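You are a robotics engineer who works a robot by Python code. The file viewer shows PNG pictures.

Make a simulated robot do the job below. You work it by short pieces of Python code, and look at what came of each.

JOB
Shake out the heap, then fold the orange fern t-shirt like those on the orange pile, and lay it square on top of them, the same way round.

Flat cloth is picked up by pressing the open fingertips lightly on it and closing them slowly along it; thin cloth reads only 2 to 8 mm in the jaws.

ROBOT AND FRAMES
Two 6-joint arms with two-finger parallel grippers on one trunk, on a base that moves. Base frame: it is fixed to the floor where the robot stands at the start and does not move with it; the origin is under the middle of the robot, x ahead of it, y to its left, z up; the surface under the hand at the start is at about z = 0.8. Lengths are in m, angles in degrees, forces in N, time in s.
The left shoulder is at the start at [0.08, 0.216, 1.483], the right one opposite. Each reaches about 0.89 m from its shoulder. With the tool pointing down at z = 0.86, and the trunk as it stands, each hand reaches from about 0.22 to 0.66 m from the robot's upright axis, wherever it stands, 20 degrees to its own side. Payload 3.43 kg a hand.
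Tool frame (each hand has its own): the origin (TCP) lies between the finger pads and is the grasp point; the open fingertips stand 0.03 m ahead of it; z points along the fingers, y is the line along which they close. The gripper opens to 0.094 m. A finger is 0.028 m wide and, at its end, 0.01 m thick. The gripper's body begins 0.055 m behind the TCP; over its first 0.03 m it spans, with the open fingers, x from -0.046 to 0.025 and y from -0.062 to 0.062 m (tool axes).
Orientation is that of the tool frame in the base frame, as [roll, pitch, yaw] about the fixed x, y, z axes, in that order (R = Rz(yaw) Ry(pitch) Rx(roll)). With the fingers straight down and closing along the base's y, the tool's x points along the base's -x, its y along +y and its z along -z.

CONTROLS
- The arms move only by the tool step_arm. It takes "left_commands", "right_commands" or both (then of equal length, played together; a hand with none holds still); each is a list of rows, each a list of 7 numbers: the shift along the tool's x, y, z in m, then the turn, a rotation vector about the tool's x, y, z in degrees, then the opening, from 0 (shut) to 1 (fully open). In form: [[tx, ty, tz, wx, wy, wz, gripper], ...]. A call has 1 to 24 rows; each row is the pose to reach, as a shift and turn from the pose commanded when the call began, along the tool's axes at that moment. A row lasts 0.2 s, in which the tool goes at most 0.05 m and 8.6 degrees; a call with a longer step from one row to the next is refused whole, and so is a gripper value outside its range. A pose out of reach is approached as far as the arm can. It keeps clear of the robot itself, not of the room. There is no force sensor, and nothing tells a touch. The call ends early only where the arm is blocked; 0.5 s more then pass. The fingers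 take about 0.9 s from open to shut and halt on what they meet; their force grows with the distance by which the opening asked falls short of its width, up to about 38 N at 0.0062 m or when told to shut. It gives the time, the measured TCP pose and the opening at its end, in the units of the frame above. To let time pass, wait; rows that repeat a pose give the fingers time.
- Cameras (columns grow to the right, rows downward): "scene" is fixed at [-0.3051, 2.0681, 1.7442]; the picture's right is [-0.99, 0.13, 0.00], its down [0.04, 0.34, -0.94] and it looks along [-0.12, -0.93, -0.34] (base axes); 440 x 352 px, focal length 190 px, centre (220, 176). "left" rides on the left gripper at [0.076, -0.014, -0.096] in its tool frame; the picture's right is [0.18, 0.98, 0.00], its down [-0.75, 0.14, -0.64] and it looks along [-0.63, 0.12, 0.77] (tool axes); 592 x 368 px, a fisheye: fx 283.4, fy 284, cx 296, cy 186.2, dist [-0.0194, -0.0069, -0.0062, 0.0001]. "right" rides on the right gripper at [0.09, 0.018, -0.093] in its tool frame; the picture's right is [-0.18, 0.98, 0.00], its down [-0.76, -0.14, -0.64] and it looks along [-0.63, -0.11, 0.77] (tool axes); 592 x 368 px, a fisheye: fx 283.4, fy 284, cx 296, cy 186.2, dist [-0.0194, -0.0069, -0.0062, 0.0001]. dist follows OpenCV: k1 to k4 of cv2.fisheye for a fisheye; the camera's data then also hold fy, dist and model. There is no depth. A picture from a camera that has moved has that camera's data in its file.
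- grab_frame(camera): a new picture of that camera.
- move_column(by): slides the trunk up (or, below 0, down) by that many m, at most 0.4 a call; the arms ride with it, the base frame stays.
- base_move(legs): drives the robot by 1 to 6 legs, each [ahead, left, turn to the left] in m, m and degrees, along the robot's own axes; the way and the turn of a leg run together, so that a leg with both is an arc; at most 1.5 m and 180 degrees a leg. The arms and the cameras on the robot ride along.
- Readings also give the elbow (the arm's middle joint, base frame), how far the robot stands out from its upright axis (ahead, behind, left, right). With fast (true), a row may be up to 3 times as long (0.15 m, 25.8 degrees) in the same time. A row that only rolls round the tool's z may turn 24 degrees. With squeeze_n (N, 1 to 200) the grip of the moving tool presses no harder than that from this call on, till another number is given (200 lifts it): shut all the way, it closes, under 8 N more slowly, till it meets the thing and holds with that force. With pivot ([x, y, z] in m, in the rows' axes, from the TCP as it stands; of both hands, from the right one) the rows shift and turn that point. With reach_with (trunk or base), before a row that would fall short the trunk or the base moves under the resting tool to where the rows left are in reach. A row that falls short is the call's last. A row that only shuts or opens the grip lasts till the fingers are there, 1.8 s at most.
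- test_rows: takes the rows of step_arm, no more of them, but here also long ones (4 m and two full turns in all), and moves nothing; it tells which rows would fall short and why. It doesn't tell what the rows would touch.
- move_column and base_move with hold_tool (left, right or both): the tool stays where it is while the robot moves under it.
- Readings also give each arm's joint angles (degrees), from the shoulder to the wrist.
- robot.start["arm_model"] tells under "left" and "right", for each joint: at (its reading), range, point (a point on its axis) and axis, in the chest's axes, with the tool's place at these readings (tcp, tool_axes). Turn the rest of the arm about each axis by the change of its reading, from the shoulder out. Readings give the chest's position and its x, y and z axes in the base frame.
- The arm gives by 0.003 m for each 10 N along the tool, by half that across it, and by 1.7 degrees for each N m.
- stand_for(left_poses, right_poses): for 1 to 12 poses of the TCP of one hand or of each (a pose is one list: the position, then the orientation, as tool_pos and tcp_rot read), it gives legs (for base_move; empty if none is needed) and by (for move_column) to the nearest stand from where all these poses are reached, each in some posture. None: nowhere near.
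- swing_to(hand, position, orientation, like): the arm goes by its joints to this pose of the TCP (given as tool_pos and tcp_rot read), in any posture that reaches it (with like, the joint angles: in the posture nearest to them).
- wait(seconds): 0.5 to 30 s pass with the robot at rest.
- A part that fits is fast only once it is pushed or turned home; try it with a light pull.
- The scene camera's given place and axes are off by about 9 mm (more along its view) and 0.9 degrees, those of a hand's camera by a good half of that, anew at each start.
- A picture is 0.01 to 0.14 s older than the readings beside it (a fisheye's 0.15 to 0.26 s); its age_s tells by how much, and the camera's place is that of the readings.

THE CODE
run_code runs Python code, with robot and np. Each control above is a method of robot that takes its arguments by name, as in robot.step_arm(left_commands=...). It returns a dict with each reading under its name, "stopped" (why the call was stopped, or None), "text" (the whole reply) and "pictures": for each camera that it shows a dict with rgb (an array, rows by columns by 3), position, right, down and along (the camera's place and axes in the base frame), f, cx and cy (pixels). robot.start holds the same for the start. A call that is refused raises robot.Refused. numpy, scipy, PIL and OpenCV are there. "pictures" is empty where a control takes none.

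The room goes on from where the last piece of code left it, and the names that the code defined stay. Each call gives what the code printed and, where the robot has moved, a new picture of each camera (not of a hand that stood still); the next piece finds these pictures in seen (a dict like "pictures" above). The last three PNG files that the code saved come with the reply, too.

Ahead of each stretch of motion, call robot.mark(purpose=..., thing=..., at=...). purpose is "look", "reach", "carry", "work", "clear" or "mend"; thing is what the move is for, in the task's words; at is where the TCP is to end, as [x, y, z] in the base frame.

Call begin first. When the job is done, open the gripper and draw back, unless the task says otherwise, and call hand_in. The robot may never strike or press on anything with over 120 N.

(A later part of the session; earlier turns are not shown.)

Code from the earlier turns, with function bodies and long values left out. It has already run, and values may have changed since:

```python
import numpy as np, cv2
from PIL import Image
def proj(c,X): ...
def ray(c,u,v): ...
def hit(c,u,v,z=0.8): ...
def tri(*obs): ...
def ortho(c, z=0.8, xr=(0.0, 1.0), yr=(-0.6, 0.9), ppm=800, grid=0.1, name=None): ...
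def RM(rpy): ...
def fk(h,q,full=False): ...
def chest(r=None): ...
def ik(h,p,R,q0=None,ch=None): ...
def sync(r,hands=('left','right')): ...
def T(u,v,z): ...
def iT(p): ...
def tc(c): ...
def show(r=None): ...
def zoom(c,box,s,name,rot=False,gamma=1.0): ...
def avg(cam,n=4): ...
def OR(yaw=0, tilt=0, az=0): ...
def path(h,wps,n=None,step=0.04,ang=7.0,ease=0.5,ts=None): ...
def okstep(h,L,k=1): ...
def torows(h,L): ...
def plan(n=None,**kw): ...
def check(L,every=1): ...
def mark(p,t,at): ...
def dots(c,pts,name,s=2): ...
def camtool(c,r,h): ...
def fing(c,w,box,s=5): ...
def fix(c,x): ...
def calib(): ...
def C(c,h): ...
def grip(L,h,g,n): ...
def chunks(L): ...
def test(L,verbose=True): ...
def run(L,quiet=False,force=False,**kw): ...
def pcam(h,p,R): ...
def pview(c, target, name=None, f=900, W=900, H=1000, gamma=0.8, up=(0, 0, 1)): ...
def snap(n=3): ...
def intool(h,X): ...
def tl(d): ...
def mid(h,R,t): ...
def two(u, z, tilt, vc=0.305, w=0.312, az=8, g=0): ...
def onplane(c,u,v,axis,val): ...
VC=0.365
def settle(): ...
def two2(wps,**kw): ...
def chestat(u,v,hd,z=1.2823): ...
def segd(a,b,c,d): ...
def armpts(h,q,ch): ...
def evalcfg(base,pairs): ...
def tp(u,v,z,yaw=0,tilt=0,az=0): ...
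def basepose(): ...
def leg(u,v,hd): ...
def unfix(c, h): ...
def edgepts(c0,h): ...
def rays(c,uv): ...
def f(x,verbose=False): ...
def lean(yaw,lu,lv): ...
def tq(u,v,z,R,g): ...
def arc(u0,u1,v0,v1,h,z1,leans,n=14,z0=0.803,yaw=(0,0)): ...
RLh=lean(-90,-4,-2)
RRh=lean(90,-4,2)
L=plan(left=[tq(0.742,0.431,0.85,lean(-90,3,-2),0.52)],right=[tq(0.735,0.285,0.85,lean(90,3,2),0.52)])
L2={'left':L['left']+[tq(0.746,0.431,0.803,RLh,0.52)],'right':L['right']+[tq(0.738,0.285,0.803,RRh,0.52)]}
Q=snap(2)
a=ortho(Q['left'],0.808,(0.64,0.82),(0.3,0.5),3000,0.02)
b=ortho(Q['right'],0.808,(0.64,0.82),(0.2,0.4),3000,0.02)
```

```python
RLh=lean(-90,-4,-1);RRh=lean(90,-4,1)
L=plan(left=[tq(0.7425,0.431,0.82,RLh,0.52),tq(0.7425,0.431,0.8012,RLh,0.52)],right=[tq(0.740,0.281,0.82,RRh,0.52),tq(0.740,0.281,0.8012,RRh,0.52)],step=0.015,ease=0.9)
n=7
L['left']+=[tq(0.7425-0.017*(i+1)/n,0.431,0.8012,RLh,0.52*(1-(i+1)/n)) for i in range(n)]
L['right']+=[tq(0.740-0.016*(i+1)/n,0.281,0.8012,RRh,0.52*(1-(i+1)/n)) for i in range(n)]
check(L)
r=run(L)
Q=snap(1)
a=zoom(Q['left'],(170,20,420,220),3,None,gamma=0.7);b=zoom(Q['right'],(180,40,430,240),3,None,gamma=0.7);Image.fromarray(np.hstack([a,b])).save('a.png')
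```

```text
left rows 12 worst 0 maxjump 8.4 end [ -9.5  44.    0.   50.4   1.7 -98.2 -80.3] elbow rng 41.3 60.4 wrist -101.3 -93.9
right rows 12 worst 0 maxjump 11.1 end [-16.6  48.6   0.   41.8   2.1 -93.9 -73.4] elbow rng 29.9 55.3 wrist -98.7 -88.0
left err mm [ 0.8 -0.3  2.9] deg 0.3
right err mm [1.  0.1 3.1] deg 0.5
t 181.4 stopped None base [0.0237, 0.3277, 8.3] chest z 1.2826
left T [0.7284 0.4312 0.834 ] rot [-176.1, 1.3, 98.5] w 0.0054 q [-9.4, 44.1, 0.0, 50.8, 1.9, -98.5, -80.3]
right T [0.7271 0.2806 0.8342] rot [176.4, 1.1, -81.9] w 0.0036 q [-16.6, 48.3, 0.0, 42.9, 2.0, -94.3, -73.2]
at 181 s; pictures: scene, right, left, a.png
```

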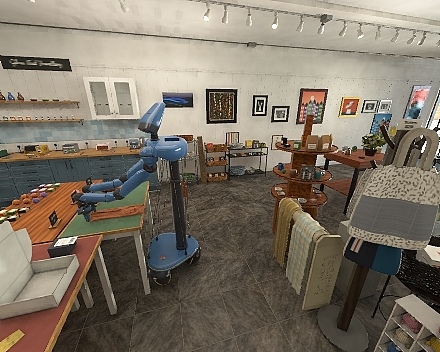

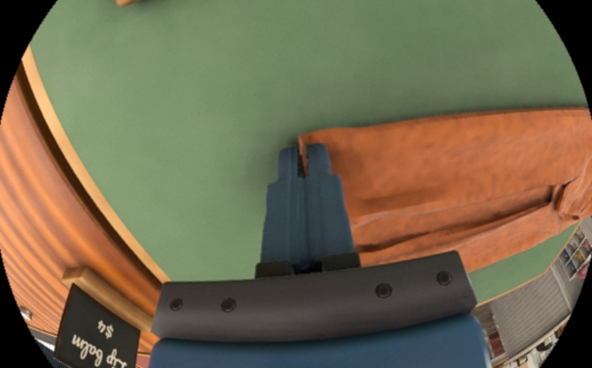

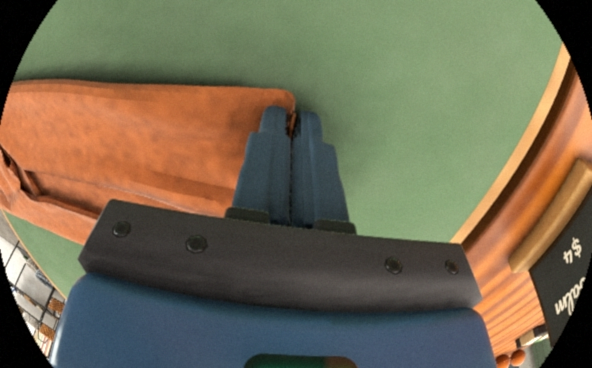

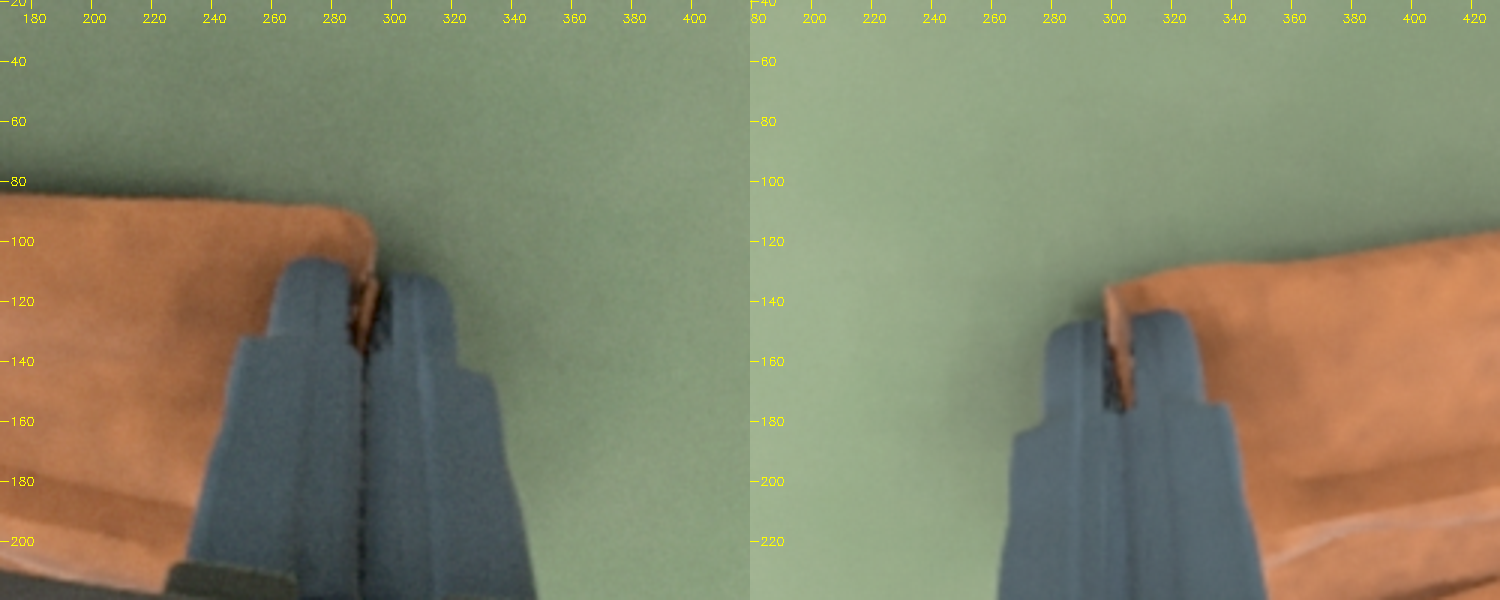

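```python
def hp(u,z,lu,g=0,vl=0.431,vr=0.281): return tq(u,vl,z,lean(-90,lu,-1),g),tq(u,vr,z,lean(90,lu,1),g)
def both(W,**kw): return plan(left=[w[0] for w in W],right=[w[1] for w in W],**kw)
mark('work','fold the t-shirt: hem up to the shoulders',T(0.28,0.431,0.845))
L=both([hp(0.70,0.85,4),hp(0.65,0.897,14),hp(0.595,0.915,22)],step=0.022,ang=4);check(L)
r=run(L)
Q=snap(1)
a=pview(Q['left'],(0.56,0.36,0.85),None,f=420,W=750,H=600);b=pview(Q['right'],(0.56,0.36,0.85),None,f=420,W=750,H=600);Image.fromarray(np.hstack([a['rgb'],b['rgb']])).save('a.png')
vs=pview(Q['scene'],(0.5,VC,0.85),'c.png',f=2800,W=1100,H=600)
```

```text
left rows 10 worst 0 maxjump 8.9 end [ -15.5   12.7    0.   121.7   -5.2 -112.7  -77.4] elbow rng 57.3 121.7 wrist -113.4 -100.8
right rows 10 worst 0 maxjump 9.5 end [ -26.2   16.3    0.   116.2   -9.3 -112.   -68.9] elbow rng 49.9 116.2 wrist -112.2 -97.2
left err mm [-0.8  0.4  0.9] deg 0.3
right err mm [-0.6 -0.1  0.7] deg 0.2
t 183.9 stopped None base [0.0235, 0.3277, 8.3] chest z 1.2826
left T [0.5829 0.4319 0.9437] rot [158.1, 1.1, 98.0] w 0.0047 q [-15.4, 12.7, 0.0, 121.9, -5.0, -113.1, -77.5]
right T [0.5831 0.2804 0.9435] rot [-158.2, 0.9, -81.4] w 0.0036 q [-26.2, 16.4, 0.0, 116.4, -9.2, -112.4, -69.0]
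at 184 s; pictures: scene, right, left, a.png, c.png
```

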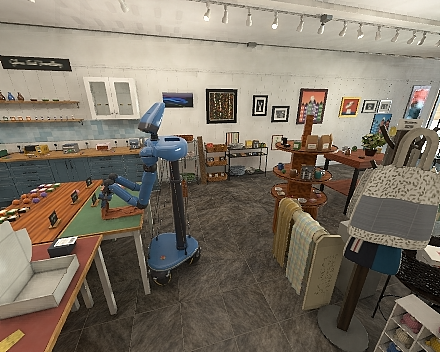

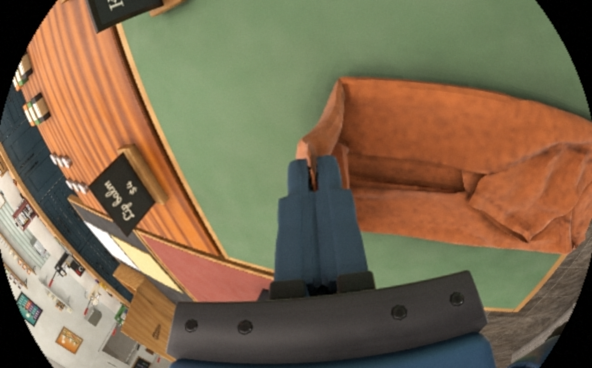

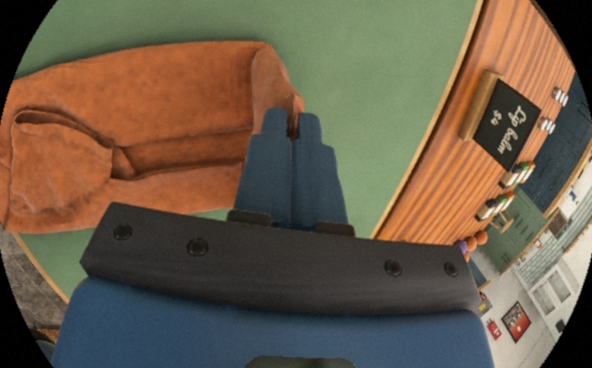

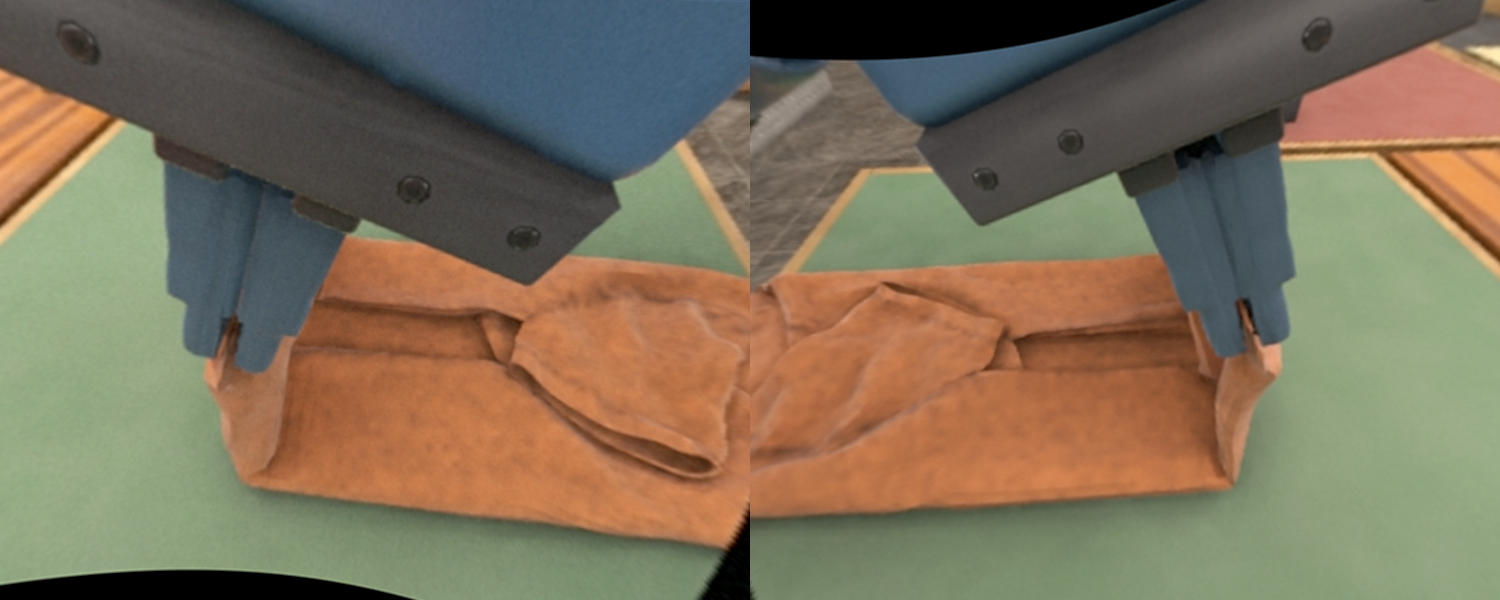

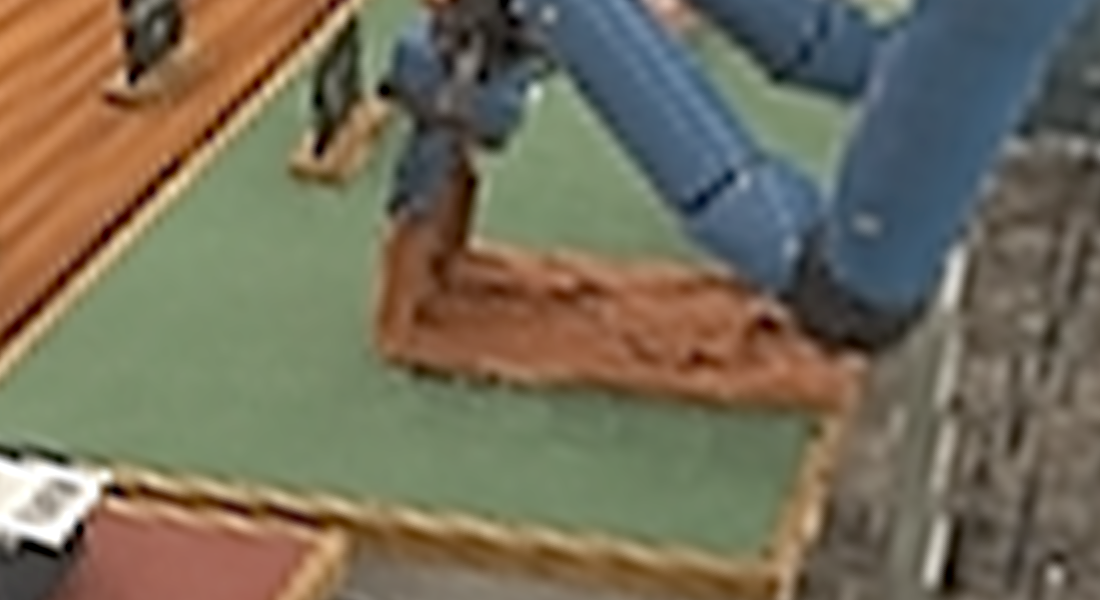

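```python
r=robot.base_move(legs=[leg(-0.175,0.345,0)],hold_tool='both');print(r['stopped']);settle();show();print(basepose())
W=[hp(0.555,0.968,32),hp(0.50,0.995,40),hp(0.42,0.975,44),hp(0.35,0.92,44),hp(0.31,0.86,42),hp(0.297,0.826,40)]
L=both(W,step=0.025,ang=4);check(L);test(L)
```

```text
None
t 189.9 stopped None base [-0.2277, 0.3149, 8.4] chest z 1.2826
left T [0.5799 0.4309 0.9429] rot [158.0, 1.1, 98.1] w 0.0047 q [-11.6, 49.3, 0.0, 57.9, -3.2, -85.5, -78.9]
right T [0.5794 0.2799 0.9433] rot [-157.9, 0.7, -81.2] w 0.0036 q [-14.1, 50.5, 0.0, 55.7, -4.4, -84.5, -76.6]
(np.float64(-0.1793), np.float64(0.3448), 0.0)
left rows 19 worst 0 maxjump 7.8 end [-26.8 -11.3   0.  123.5 -16.5 -75.6 -64.4] elbow rng 63.6 128.4 wrist -95.0 -75.6
right rows 19 worst 0 maxjump 7.8 end [-31.7  -9.1   0.  121.6 -19.4 -77.2 -60. ] elbow rng 61.5 126.4 wrist -94.7 -77.2
every row is in reach
at 190 s; pictures: scene, right, left
```

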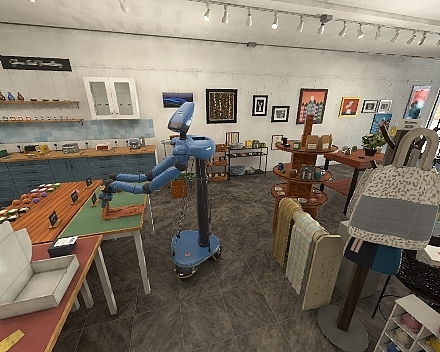

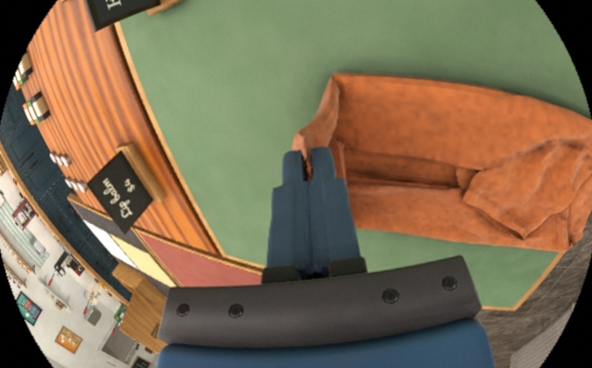

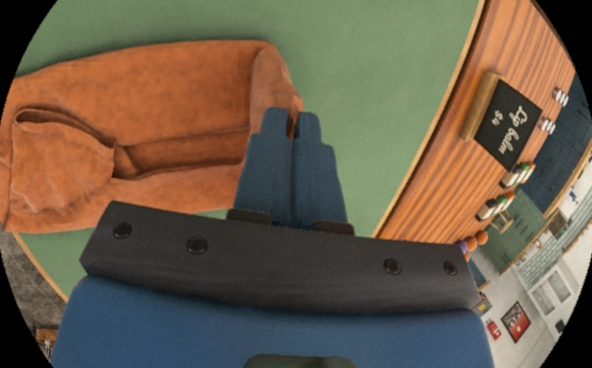

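```python
r=run(L)
Q=snap(2)
a=ortho(Q['left'],0.815,(0.2,0.6),(0.2,0.5),2200,0.02);b=ortho(Q['right'],0.815,(0.2,0.6),(0.2,0.5),2200,0.02);Image.fromarray(np.hstack([a,b])).save('a.png')
a=pview(Q['left'],(0.33,0.42,0.81),None,f=600,W=750,H=600);b=pview(Q['right'],(0.33,0.3,0.81),None,f=600,W=750,H=600);Image.fromarray(np.hstack([a['rgb'],b['rgb']])).save('b.png')
vs=pview(Q['scene'],(0.42,VC,0.85),'c.png',f=3200,W=1100,H=600)
```

```text
left err mm [-0.3  0.1  0.3] deg 0.2
right err mm [-0.  -0.3  0.7] deg 0.4
t 194.2 stopped None base [-0.2277, 0.3149, 8.4] chest z 1.2826
left T [0.2774 0.4316 0.8493] rot [139.9, 0.7, 98.1] w 0.0047 q [-26.9, -11.4, 0.0, 123.7, -16.8, -75.6, -64.4]
right T [0.2777 0.2802 0.8497] rot [-139.8, 1.1, -81.0] w 0.0036 q [-31.5, -9.3, 0.0, 121.8, -19.1, -76.9, -60.2]
at 194 s; pictures: scene, right, left, a.png, b.png, c.png
```

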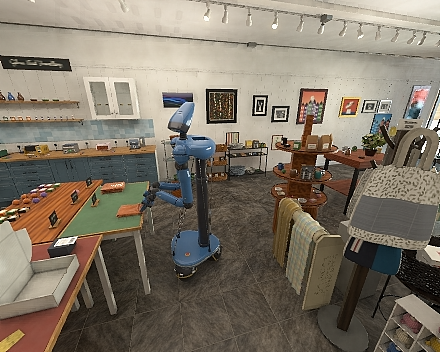

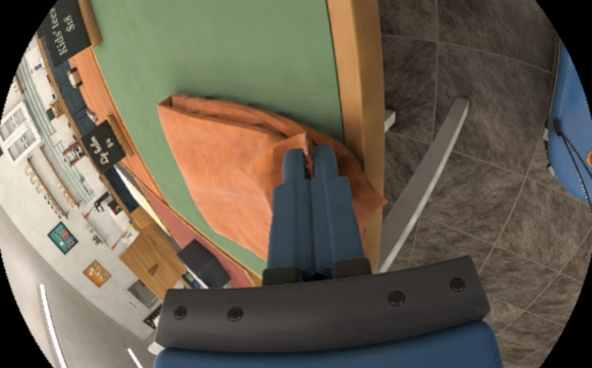

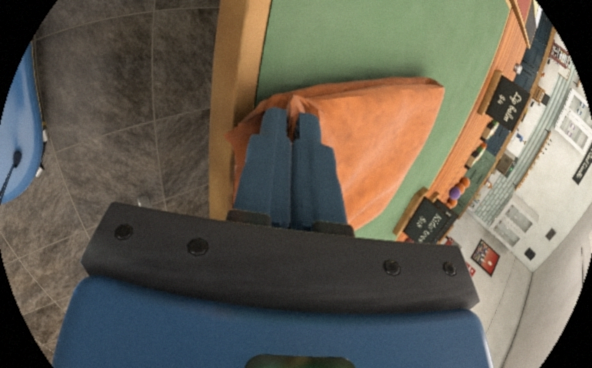

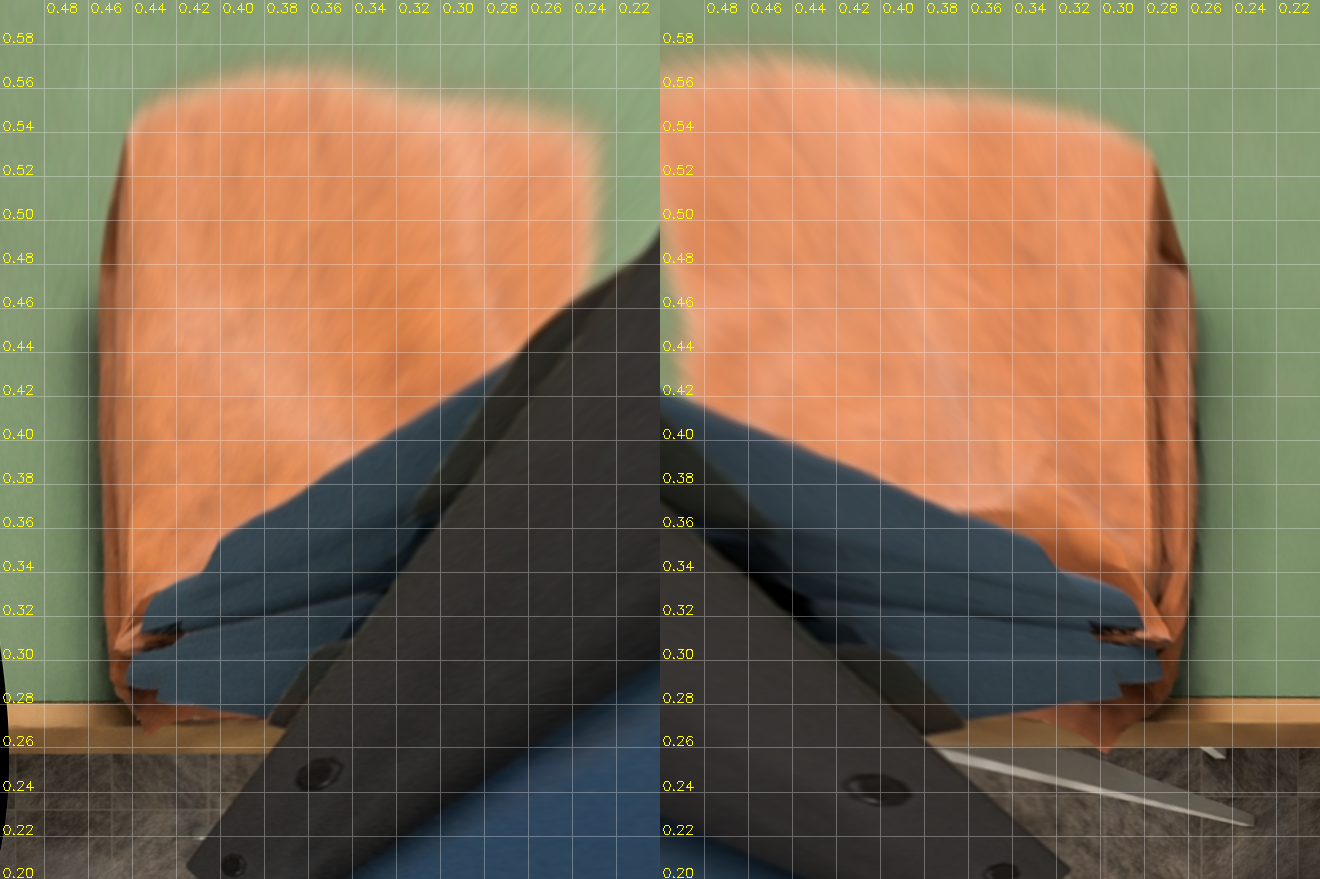

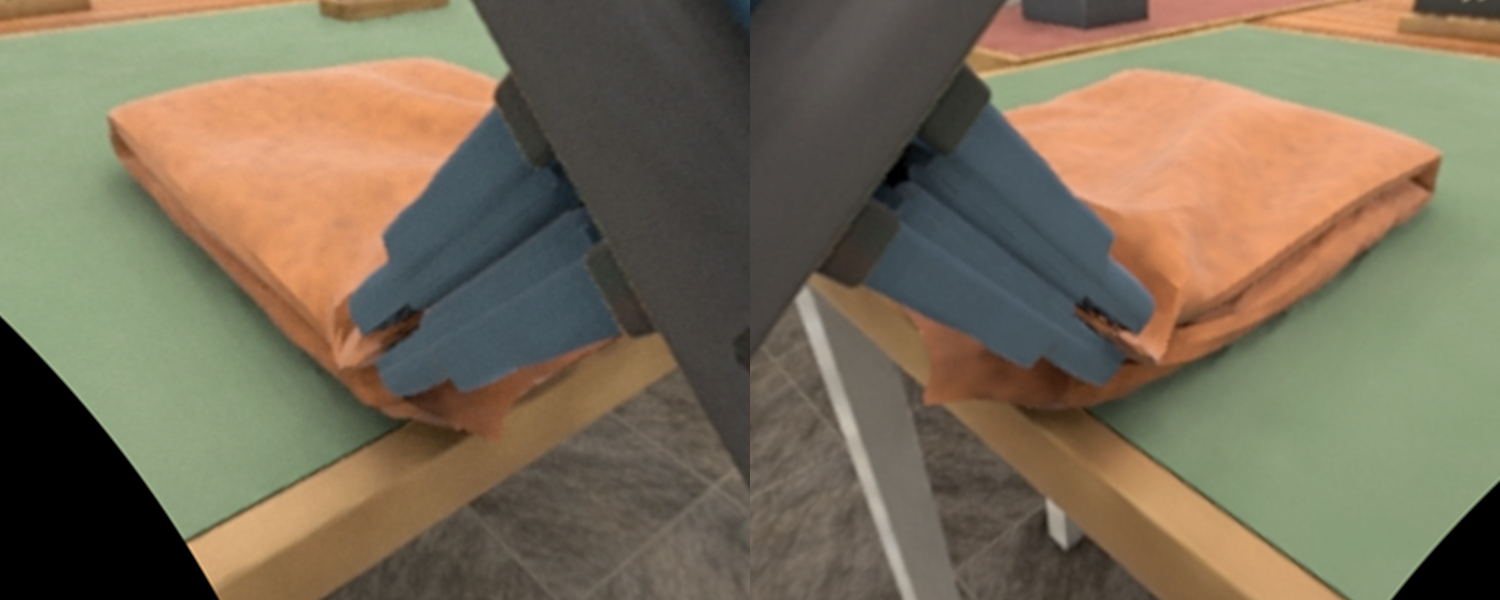

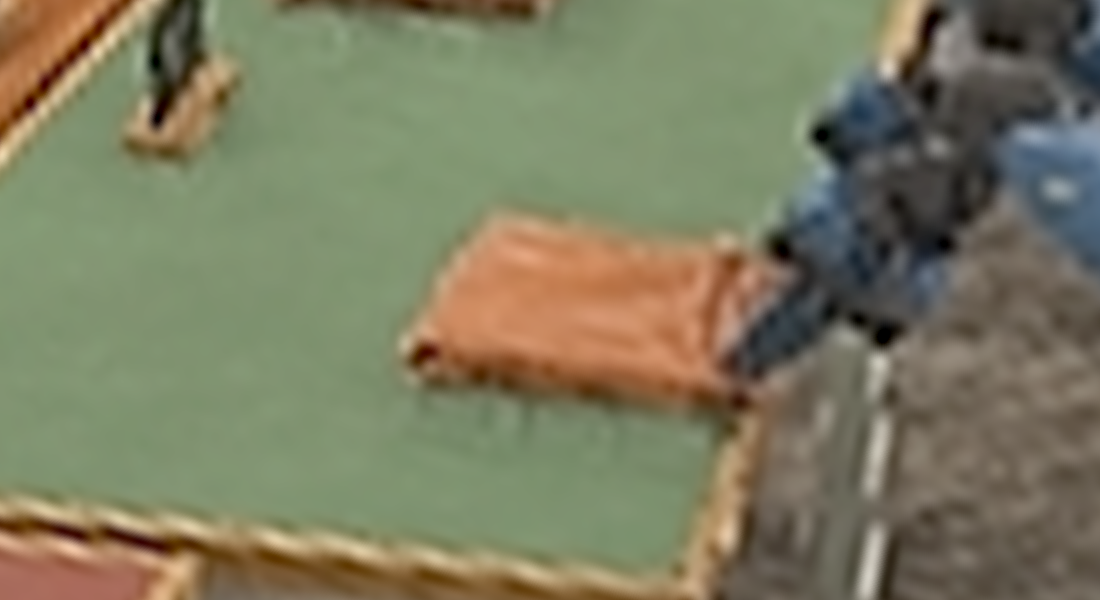

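```python
mark('reach','folded t-shirt: all layers at its open end',T(0.28,0.425,0.835))
W0=hp(0.297,0.826,40,0.25)
L2=both([hp(0.275,0.83,43,0.3),hp(0.245,0.832,48,0.5,0.428,0.288)],step=0.014)
L={'left':[W0[0]]+[(p,R,max(g,0.25)) for p,R,g in L2['left']],'right':[W0[1]]+[(p,R,max(g,0.25)) for p,R,g in L2['right']]};check(L)
r=run(L)
Q=snap(3);Qm=Q
a=ortho(Q['left'],0.812,(0.22,0.42),(0.28,0.5),3000,0.02);b=ortho(Q['right'],0.812,(0.22,0.42),(0.22,0.44),3000,0.02);Image.fromarray(np.hstack([a,b])).save('a.png')
va=pview(Q['left'],(0.31,0.42,0.81),None,f=700,W=750,H=600);vb=pview(Q['right'],(0.31,0.3,0.81),None,f=700,W=750,H=600);Image.fromarray(np.hstack([va['rgb'],vb['rgb']])).save('b.png')
vs=pview(Q['scene'],(0.42,VC,0.85),'c.png',f=3200,W=1100,H=600)
```

```text
left rows 6 worst 0 maxjump 3.5 end [-36.9 -22.5   0.  129.1 -28.  -67.2 -51.5] elbow rng 123.5 129.1 wrist -75.6 -67.2
right rows 6 worst 0 maxjump 3.7 end [-43.2 -19.    0.  126.7 -31.7 -71.1 -46.5] elbow rng 121.6 126.7 wrist -77.2 -71.1
left err mm [-0.6 -0.2  0.4] deg 0.1
right err mm [ 0.  -0.3  1. ] deg 0.3
t 196.4 stopped None base [-0.2277, 0.3149, 8.4] chest z 1.2826
left T [0.2221 0.4282 0.8525] rot [132.1, 0.8, 98.0] w 0.0467 q [-37.1, -22.5, 0.0, 129.3, -28.1, -67.6, -51.5]
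right T [0.2228 0.2872 0.8531] rot [-132.1, 1.2, -81.1] w 0.0466 q [-42.9, -19.1, 0.0, 127.0, -31.3, -71.1, -46.7]
at 196 s; pictures: scene, right, left, a.png, b.png, c.png
```

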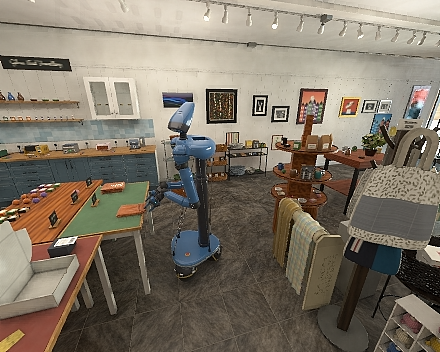

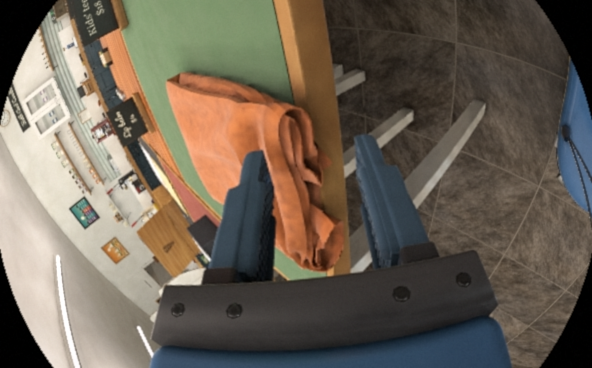

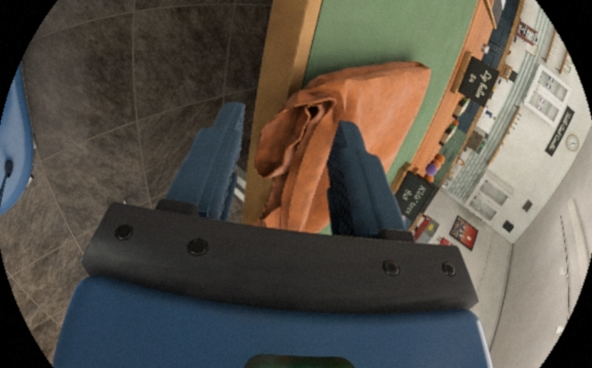

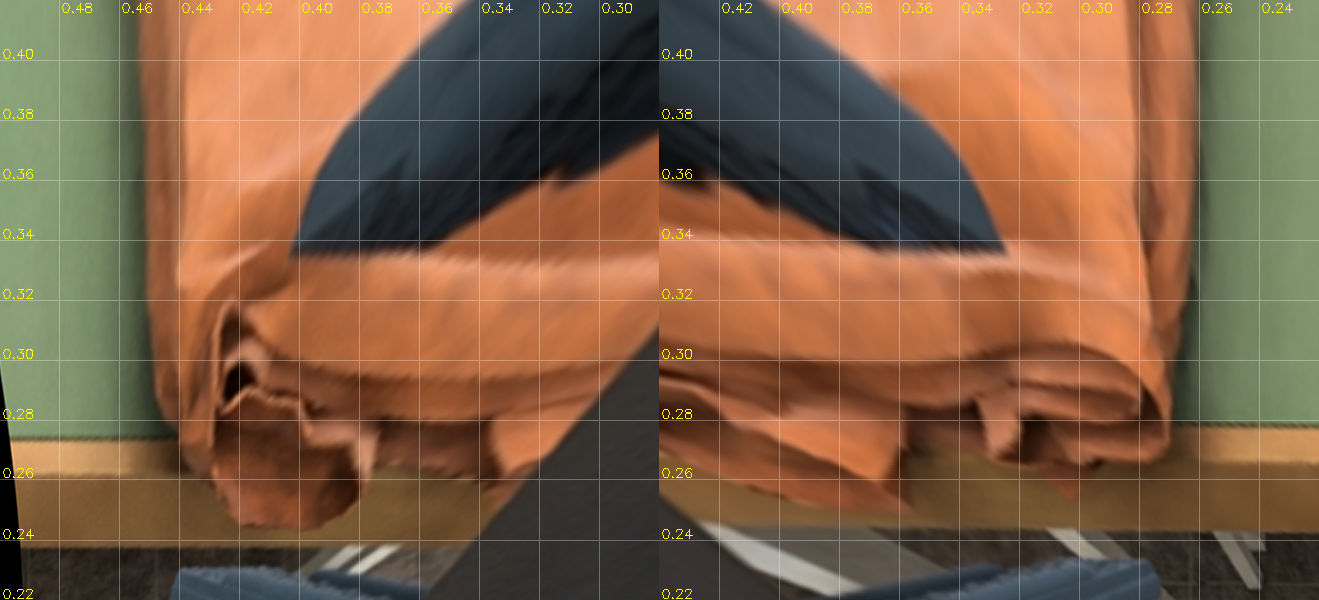

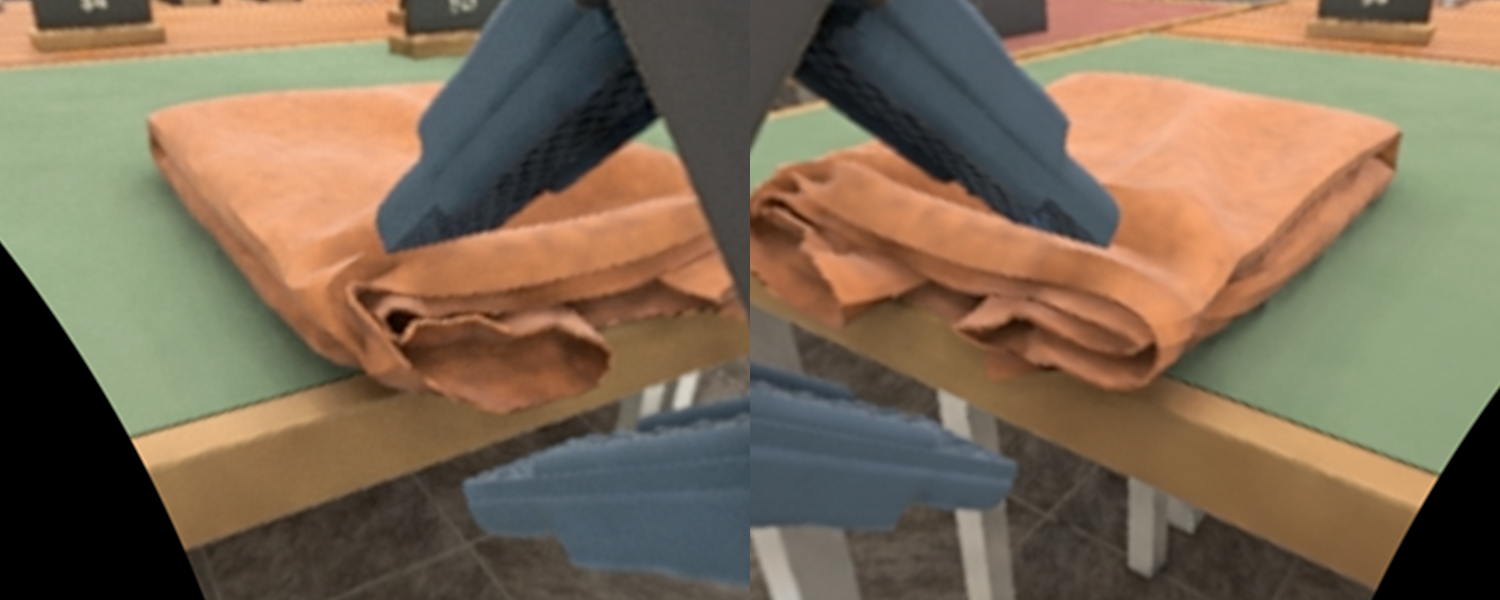

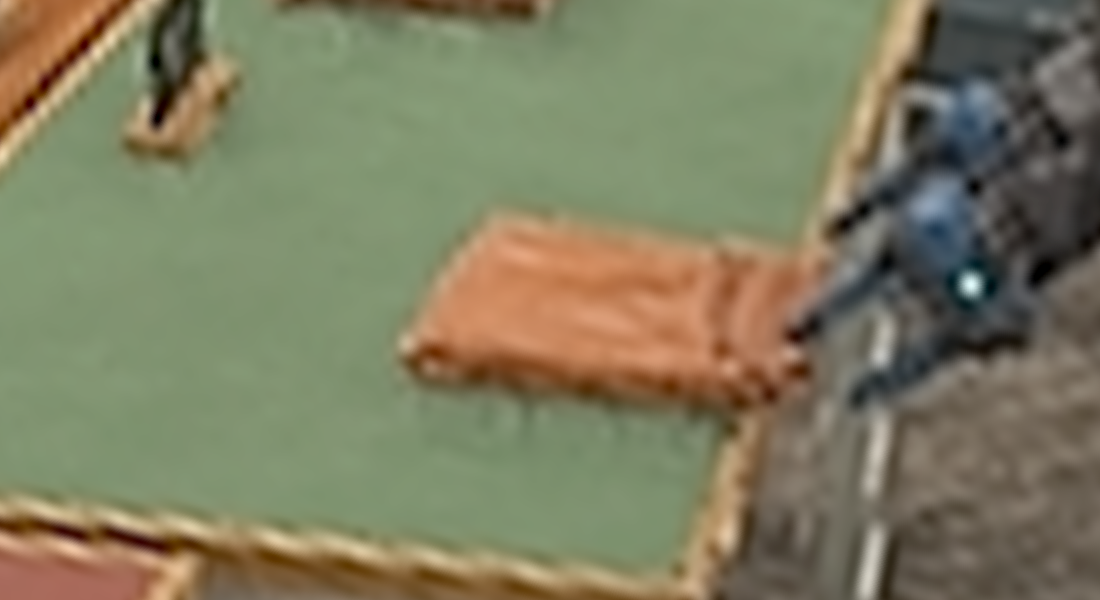

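```python
print('left flap corner',tri((va,610,355),(vb,835-750,305)))
print('right flap corner',tri((va,660,283),(vb,955-750,328)))
print('fold left top',tri((va,150,120),(vb,1070-750,76)))
print('fold right top',tri((Q['left'],*proj(Q['left'],hit(Q['left'],167,81,0.83)) ),(vb,1401-750,133)) if False else '')
for nm,v,uv in (('fold right',vb,(1401-750,133)),('fold right bottom',vb,(1397-750,175)),('fold left',va,(150,120)),('neck R',vb,(992-750,377)),('hem R corner',vb,(1130-750,388)),('hem L low',va,(500,412)),('table edge L',va,(150,475)),('table edge R',vb,(1400-750,500))):
    print(nm,[hit(v,*uv,z).round(3).tolist() for z in (0.80,0.81,0.825)])
zoom(Q['left'],(235,70,375,240),6,'a.png',gamma=0.7);zoom(Q['right'],(240,85,380,280),5,'b.png',gamma=0.7)
print(Q['left']['position'],Q['right']['position'])
```

```text
left flap corner (array([0.26022496, 0.37407823, 0.80756399]), [0.0014, 0.0014])
right flap corner (array([0.27637388, 0.33688631, 0.80868299]), [0.0035, 0.0035])
fold left top (array([0.48399877, 0.45127085, 0.83269386]), [0.0032, 0.0032])
fold right top 
fold right [[0.603, 0.288, 0.8], [0.562, 0.28, 0.81], [0.5, 0.267, 0.825]]
fold right bottom [[0.516, 0.268, 0.8], [0.483, 0.262, 0.81], [0.433, 0.252, 0.825]]
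fold left [[0.61, 0.432, 0.8], [0.567, 0.439, 0.81], [0.503, 0.448, 0.825]]
neck R [[0.267, 0.316, 0.8], [0.257, 0.305, 0.81], [0.241, 0.289, 0.825]]
hem R corner [[0.284, 0.281, 0.8], [0.272, 0.274, 0.81], [0.253, 0.262, 0.825]]
hem L low [[0.258, 0.41, 0.8], [0.248, 0.418, 0.81], [0.232, 0.431, 0.825]]
table edge L [[0.274, 0.494, 0.8], [0.262, 0.495, 0.81], [0.244, 0.496, 0.825]]
table edge R [[0.28, 0.209, 0.8], [0.268, 0.208, 0.81], [0.251, 0.206, 0.825]]
[0.14364903 0.5020689  0.90870183] [0.15106838 0.1968986  0.90977752]
at 196 s; pictures: a.png, b.png
```

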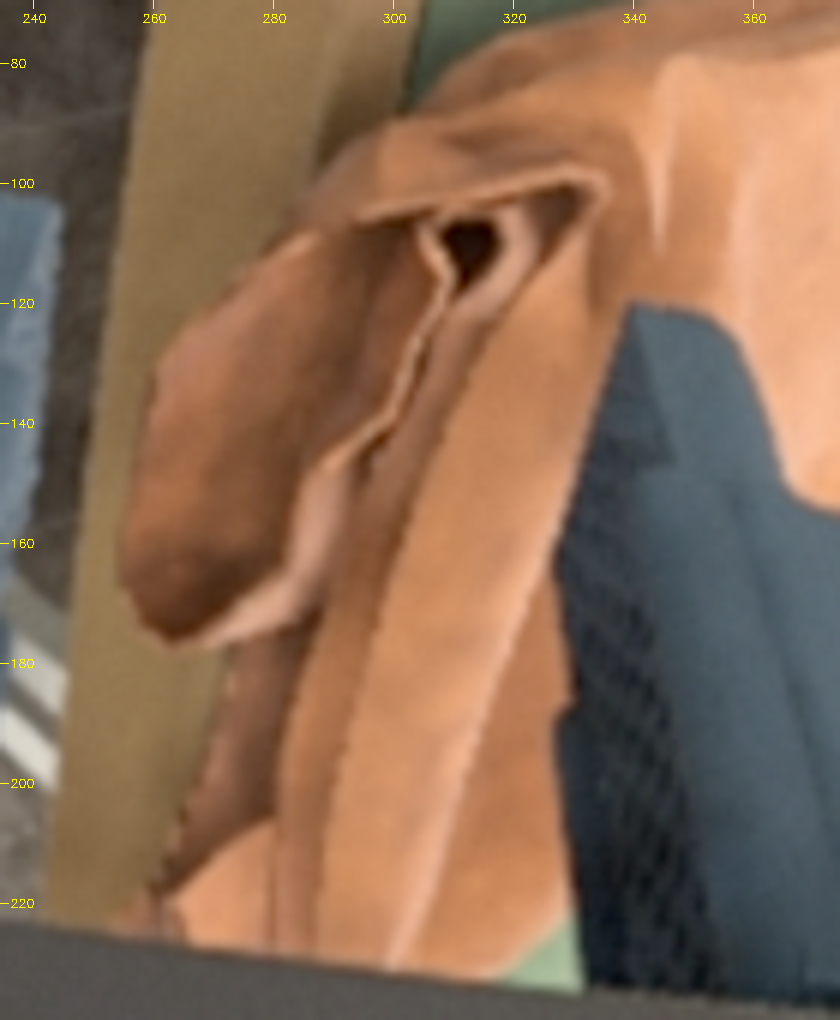

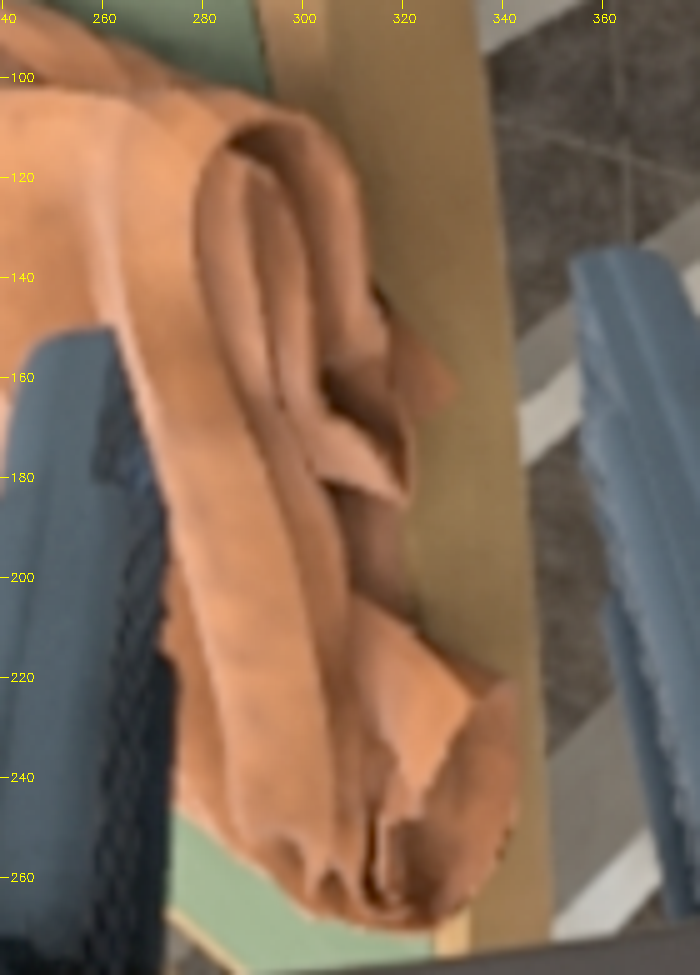

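```python
def sc(Ku,Kz,w,lam=58,az=6,vl=0.419,vr=0.298):
    out=[]
    for v,sg in ((vl,-1),(vr,1)):
        R=OR(sg*(90+az),lam,sg*az);n=R[:,1]*np.sign(R[2,1]);tipc=T(Ku,v,Kz)+n*w/2
        out.append((tipc-R[:,2]*0.03,R,w/0.094))
    return out
L=both([sc(0.25,0.787,0.062,55),sc(0.272,0.787,0.062),sc(0.273,0.801,0.056),sc(0.278,0.811,0.048),sc(0.291,0.811,0.04)],step=0.01,ang=3,ease=0.3);check(L)
r=run(L)
Q=snap(2)
va=pview(Q['left'],(0.30,0.42,0.81),None,f=900,W=750,H=600);vb=pview(Q['right'],(0.30,0.3,0.81),None,f=900,W=750,H=600);Image.fromarray(np.hstack([va['rgb'],vb['rgb']])).save('b.png')
```

```text
left rows 9 worst 0 maxjump 4.7 end [-30.6 -19.3   0.  120.2 -27.8 -49.  -57.2] elbow rng 119.5 127.2 wrist -63.4 -47.6
right rows 9 worst 0 maxjump 4.5 end [-37.  -16.3   0.  118.  -33.3 -52.8 -50.7] elbow rng 117.3 124.7 wrist -67.5 -51.9
left err mm [0.2 0.3 0.4] deg 0.2
right err mm [0.2 0.6 1.3] deg 0.2
t 198.7 stopped None base [-0.2277, 0.3149, 8.4] chest z 1.2826
left T [0.2764 0.4208 0.8443] rot [122.0, 0.2, 92.3] w 0.0403 q [-30.4, -19.4, 0.0, 120.4, -27.5, -48.8, -57.5]
right T [0.2765 0.297  0.8452] rot [-121.9, -0.1, -75.7] w 0.0398 q [-37.2, -16.2, 0.0, 118.2, -33.5, -53.1, -50.5]
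at 199 s; pictures: scene, right, left, b.png
```

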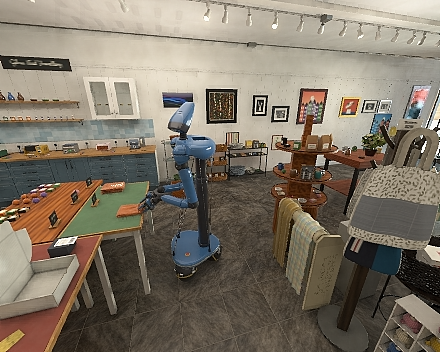

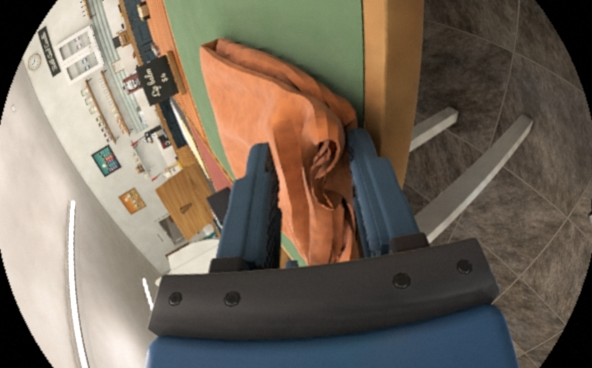

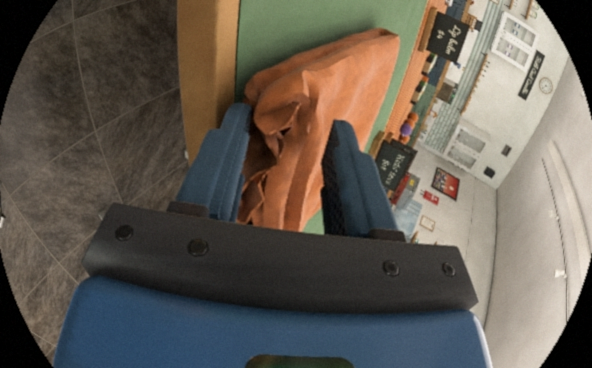

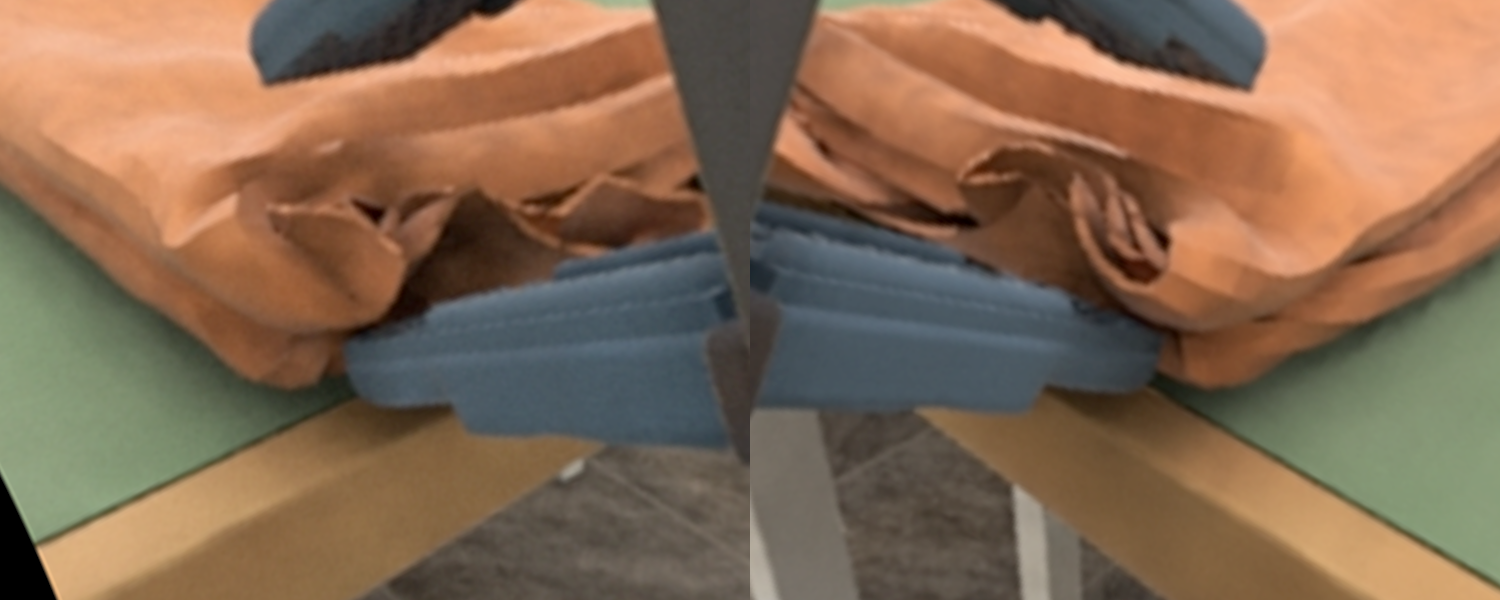

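```python
L=both([sc(0.294,0.8085,0.044,42)],step=0.01,ang=5.5,ease=0.3)
for w in (0.036,0.028,0.02,0.013,0.007):
    a,b=sc(0.295,0.8085,w,42);L['left'].append(a);L['right'].append(b)
a,b=sc(0.295,0.8085,0.006,42);L['left'].append((a[0],a[1],0));L['right'].append((b[0],b[1],0))
check(L)
r=run(L)
Q=snap(2)
va=pview(Q['left'],(0.30,0.42,0.81),None,f=900,W=750,H=600);vb=pview(Q['right'],(0.30,0.3,0.81),None,f=900,W=750,H=600);Image.fromarray(np.hstack([va['rgb'],vb['rgb']])).save('b.png')
```

```text
left rows 10 worst 0 maxjump 6.3 end [-27.2 -12.9   0.  121.1 -15.  -68.8 -68.4] elbow rng 120.9 121.5 wrist -71.1 -53.7
right rows 10 worst 0 maxjump 5.7 end [-33.  -10.2   0.  118.7 -18.8 -70.8 -62.8] elbow rng 118.7 119.2 wrist -72.8 -57.0
left err mm [ 0.2 -0.3  1.1] deg 0.1
right err mm [-0.   0.6  1.5] deg 0.5
t 206.0 stopped None base [-0.2277, 0.3149, 8.4] chest z 1.2826
left T [0.2774 0.4206 0.8339] rot [138.1, 0.0, 92.3] w 0.0074 q [-27.2, -12.8, 0.0, 121.3, -14.8, -69.2, -68.7]
right T [0.2772 0.2967 0.8343] rot [-137.5, 0.1, -75.6] w 0.0067 q [-33.2, -10.4, 0.0, 119.0, -19.1, -70.4, -62.6]
at 206 s; pictures: scene, right, left, b.png
```

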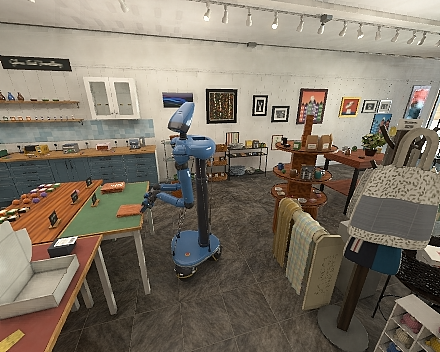

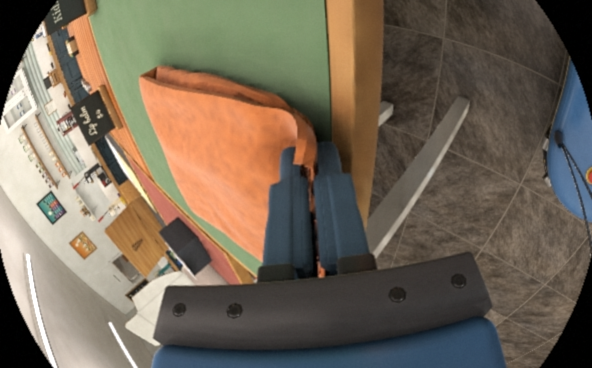

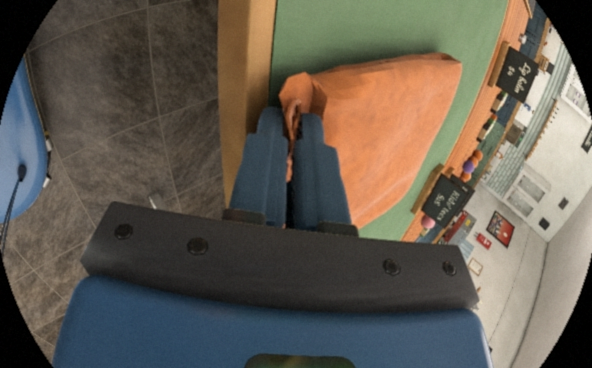

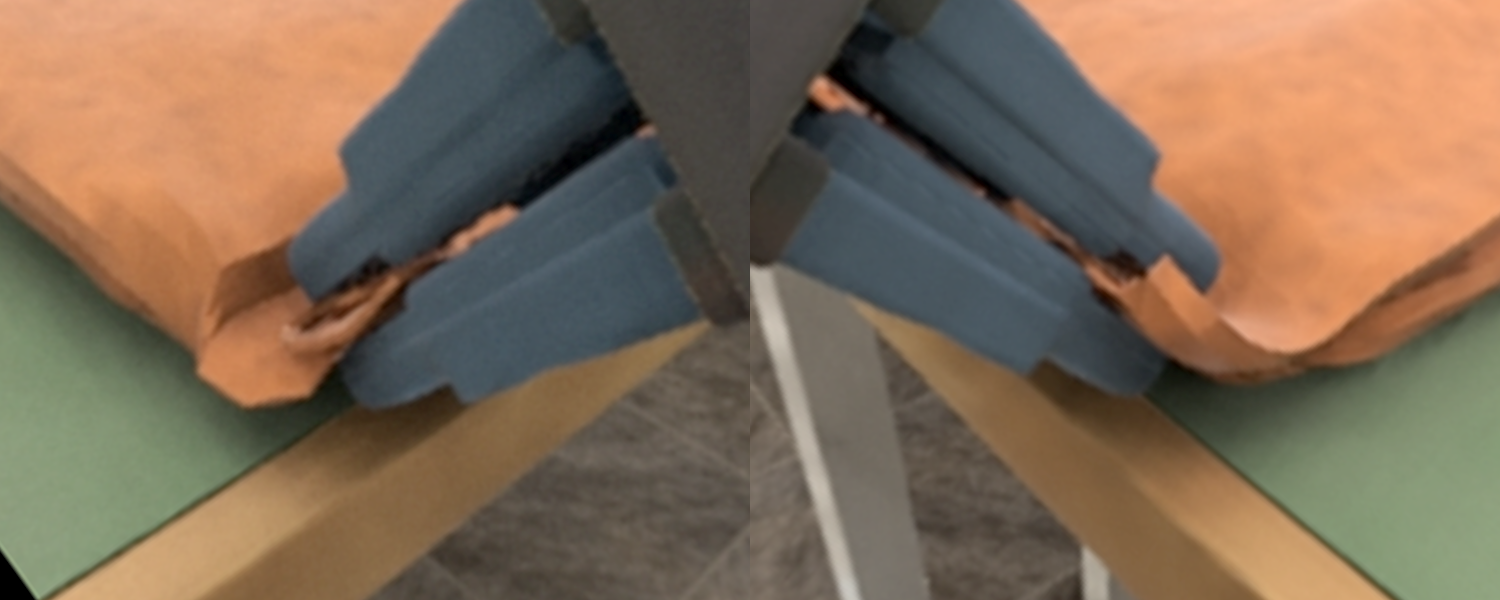

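```python
def cp(u,z,lam,vc=0.3585,az=6,g=0,w=0.121):
    return tuple(tq(u,vc-sg*w/2,z,OR(sg*(90+az),lam,sg*az),g) for sg in (-1,1))
mark('carry','folded t-shirt: onto the orange pile',T(0.75,-0.164,0.895))
L=both([cp(0.315,0.87,42),cp(0.37,0.955,42),cp(0.44,1.005,42)],step=0.025);check(L)
r=run(L)
Q=snap(2)
va=pview(Q['left'],(0.46,0.36,0.9),None,f=600,W=750,H=700);vb=pview(Q['right'],(0.46,0.36,0.9),None,f=600,W=750,H=700);Image.fromarray(np.hstack([va['rgb'],vb['rgb']])).save('b.png')
vs=pview(Q['scene'],(0.42,VC,0.9),'c.png',f=3200,W=1000,H=700)
```

```text
left rows 12 worst 0 maxjump 4.2 end [-17.8  21.7   0.  118.3  -7.9 -98.6 -82.4] elbow rng 118.3 129.0 wrist -98.6 -71.2
right rows 12 worst 0 maxjump 4.0 end [-22.1  23.1   0.  116.  -10.8 -98.1 -79.4] elbow rng 116.0 126.5 wrist -98.1 -73.0
left err mm [0.5 0.1 0.4] deg 0.3
right err mm [0.1 0.2 0.6] deg 0.1
t 209.0 stopped None base [-0.2277, 0.3149, 8.4] chest z 1.2826
left T [0.4205 0.4212 1.0277] rot [138.3, 0.0, 92.3] w 0.007 q [-17.7, 22.0, 0.0, 118.2, -7.7, -99.0, -82.5]
right T [0.4202 0.2961 1.0279] rot [-138.1, 0.0, -75.7] w 0.0065 q [-22.1, 23.2, 0.0, 116.1, -10.9, -98.3, -79.3]
at 209 s; pictures: scene, right, left, b.png, c.png
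```

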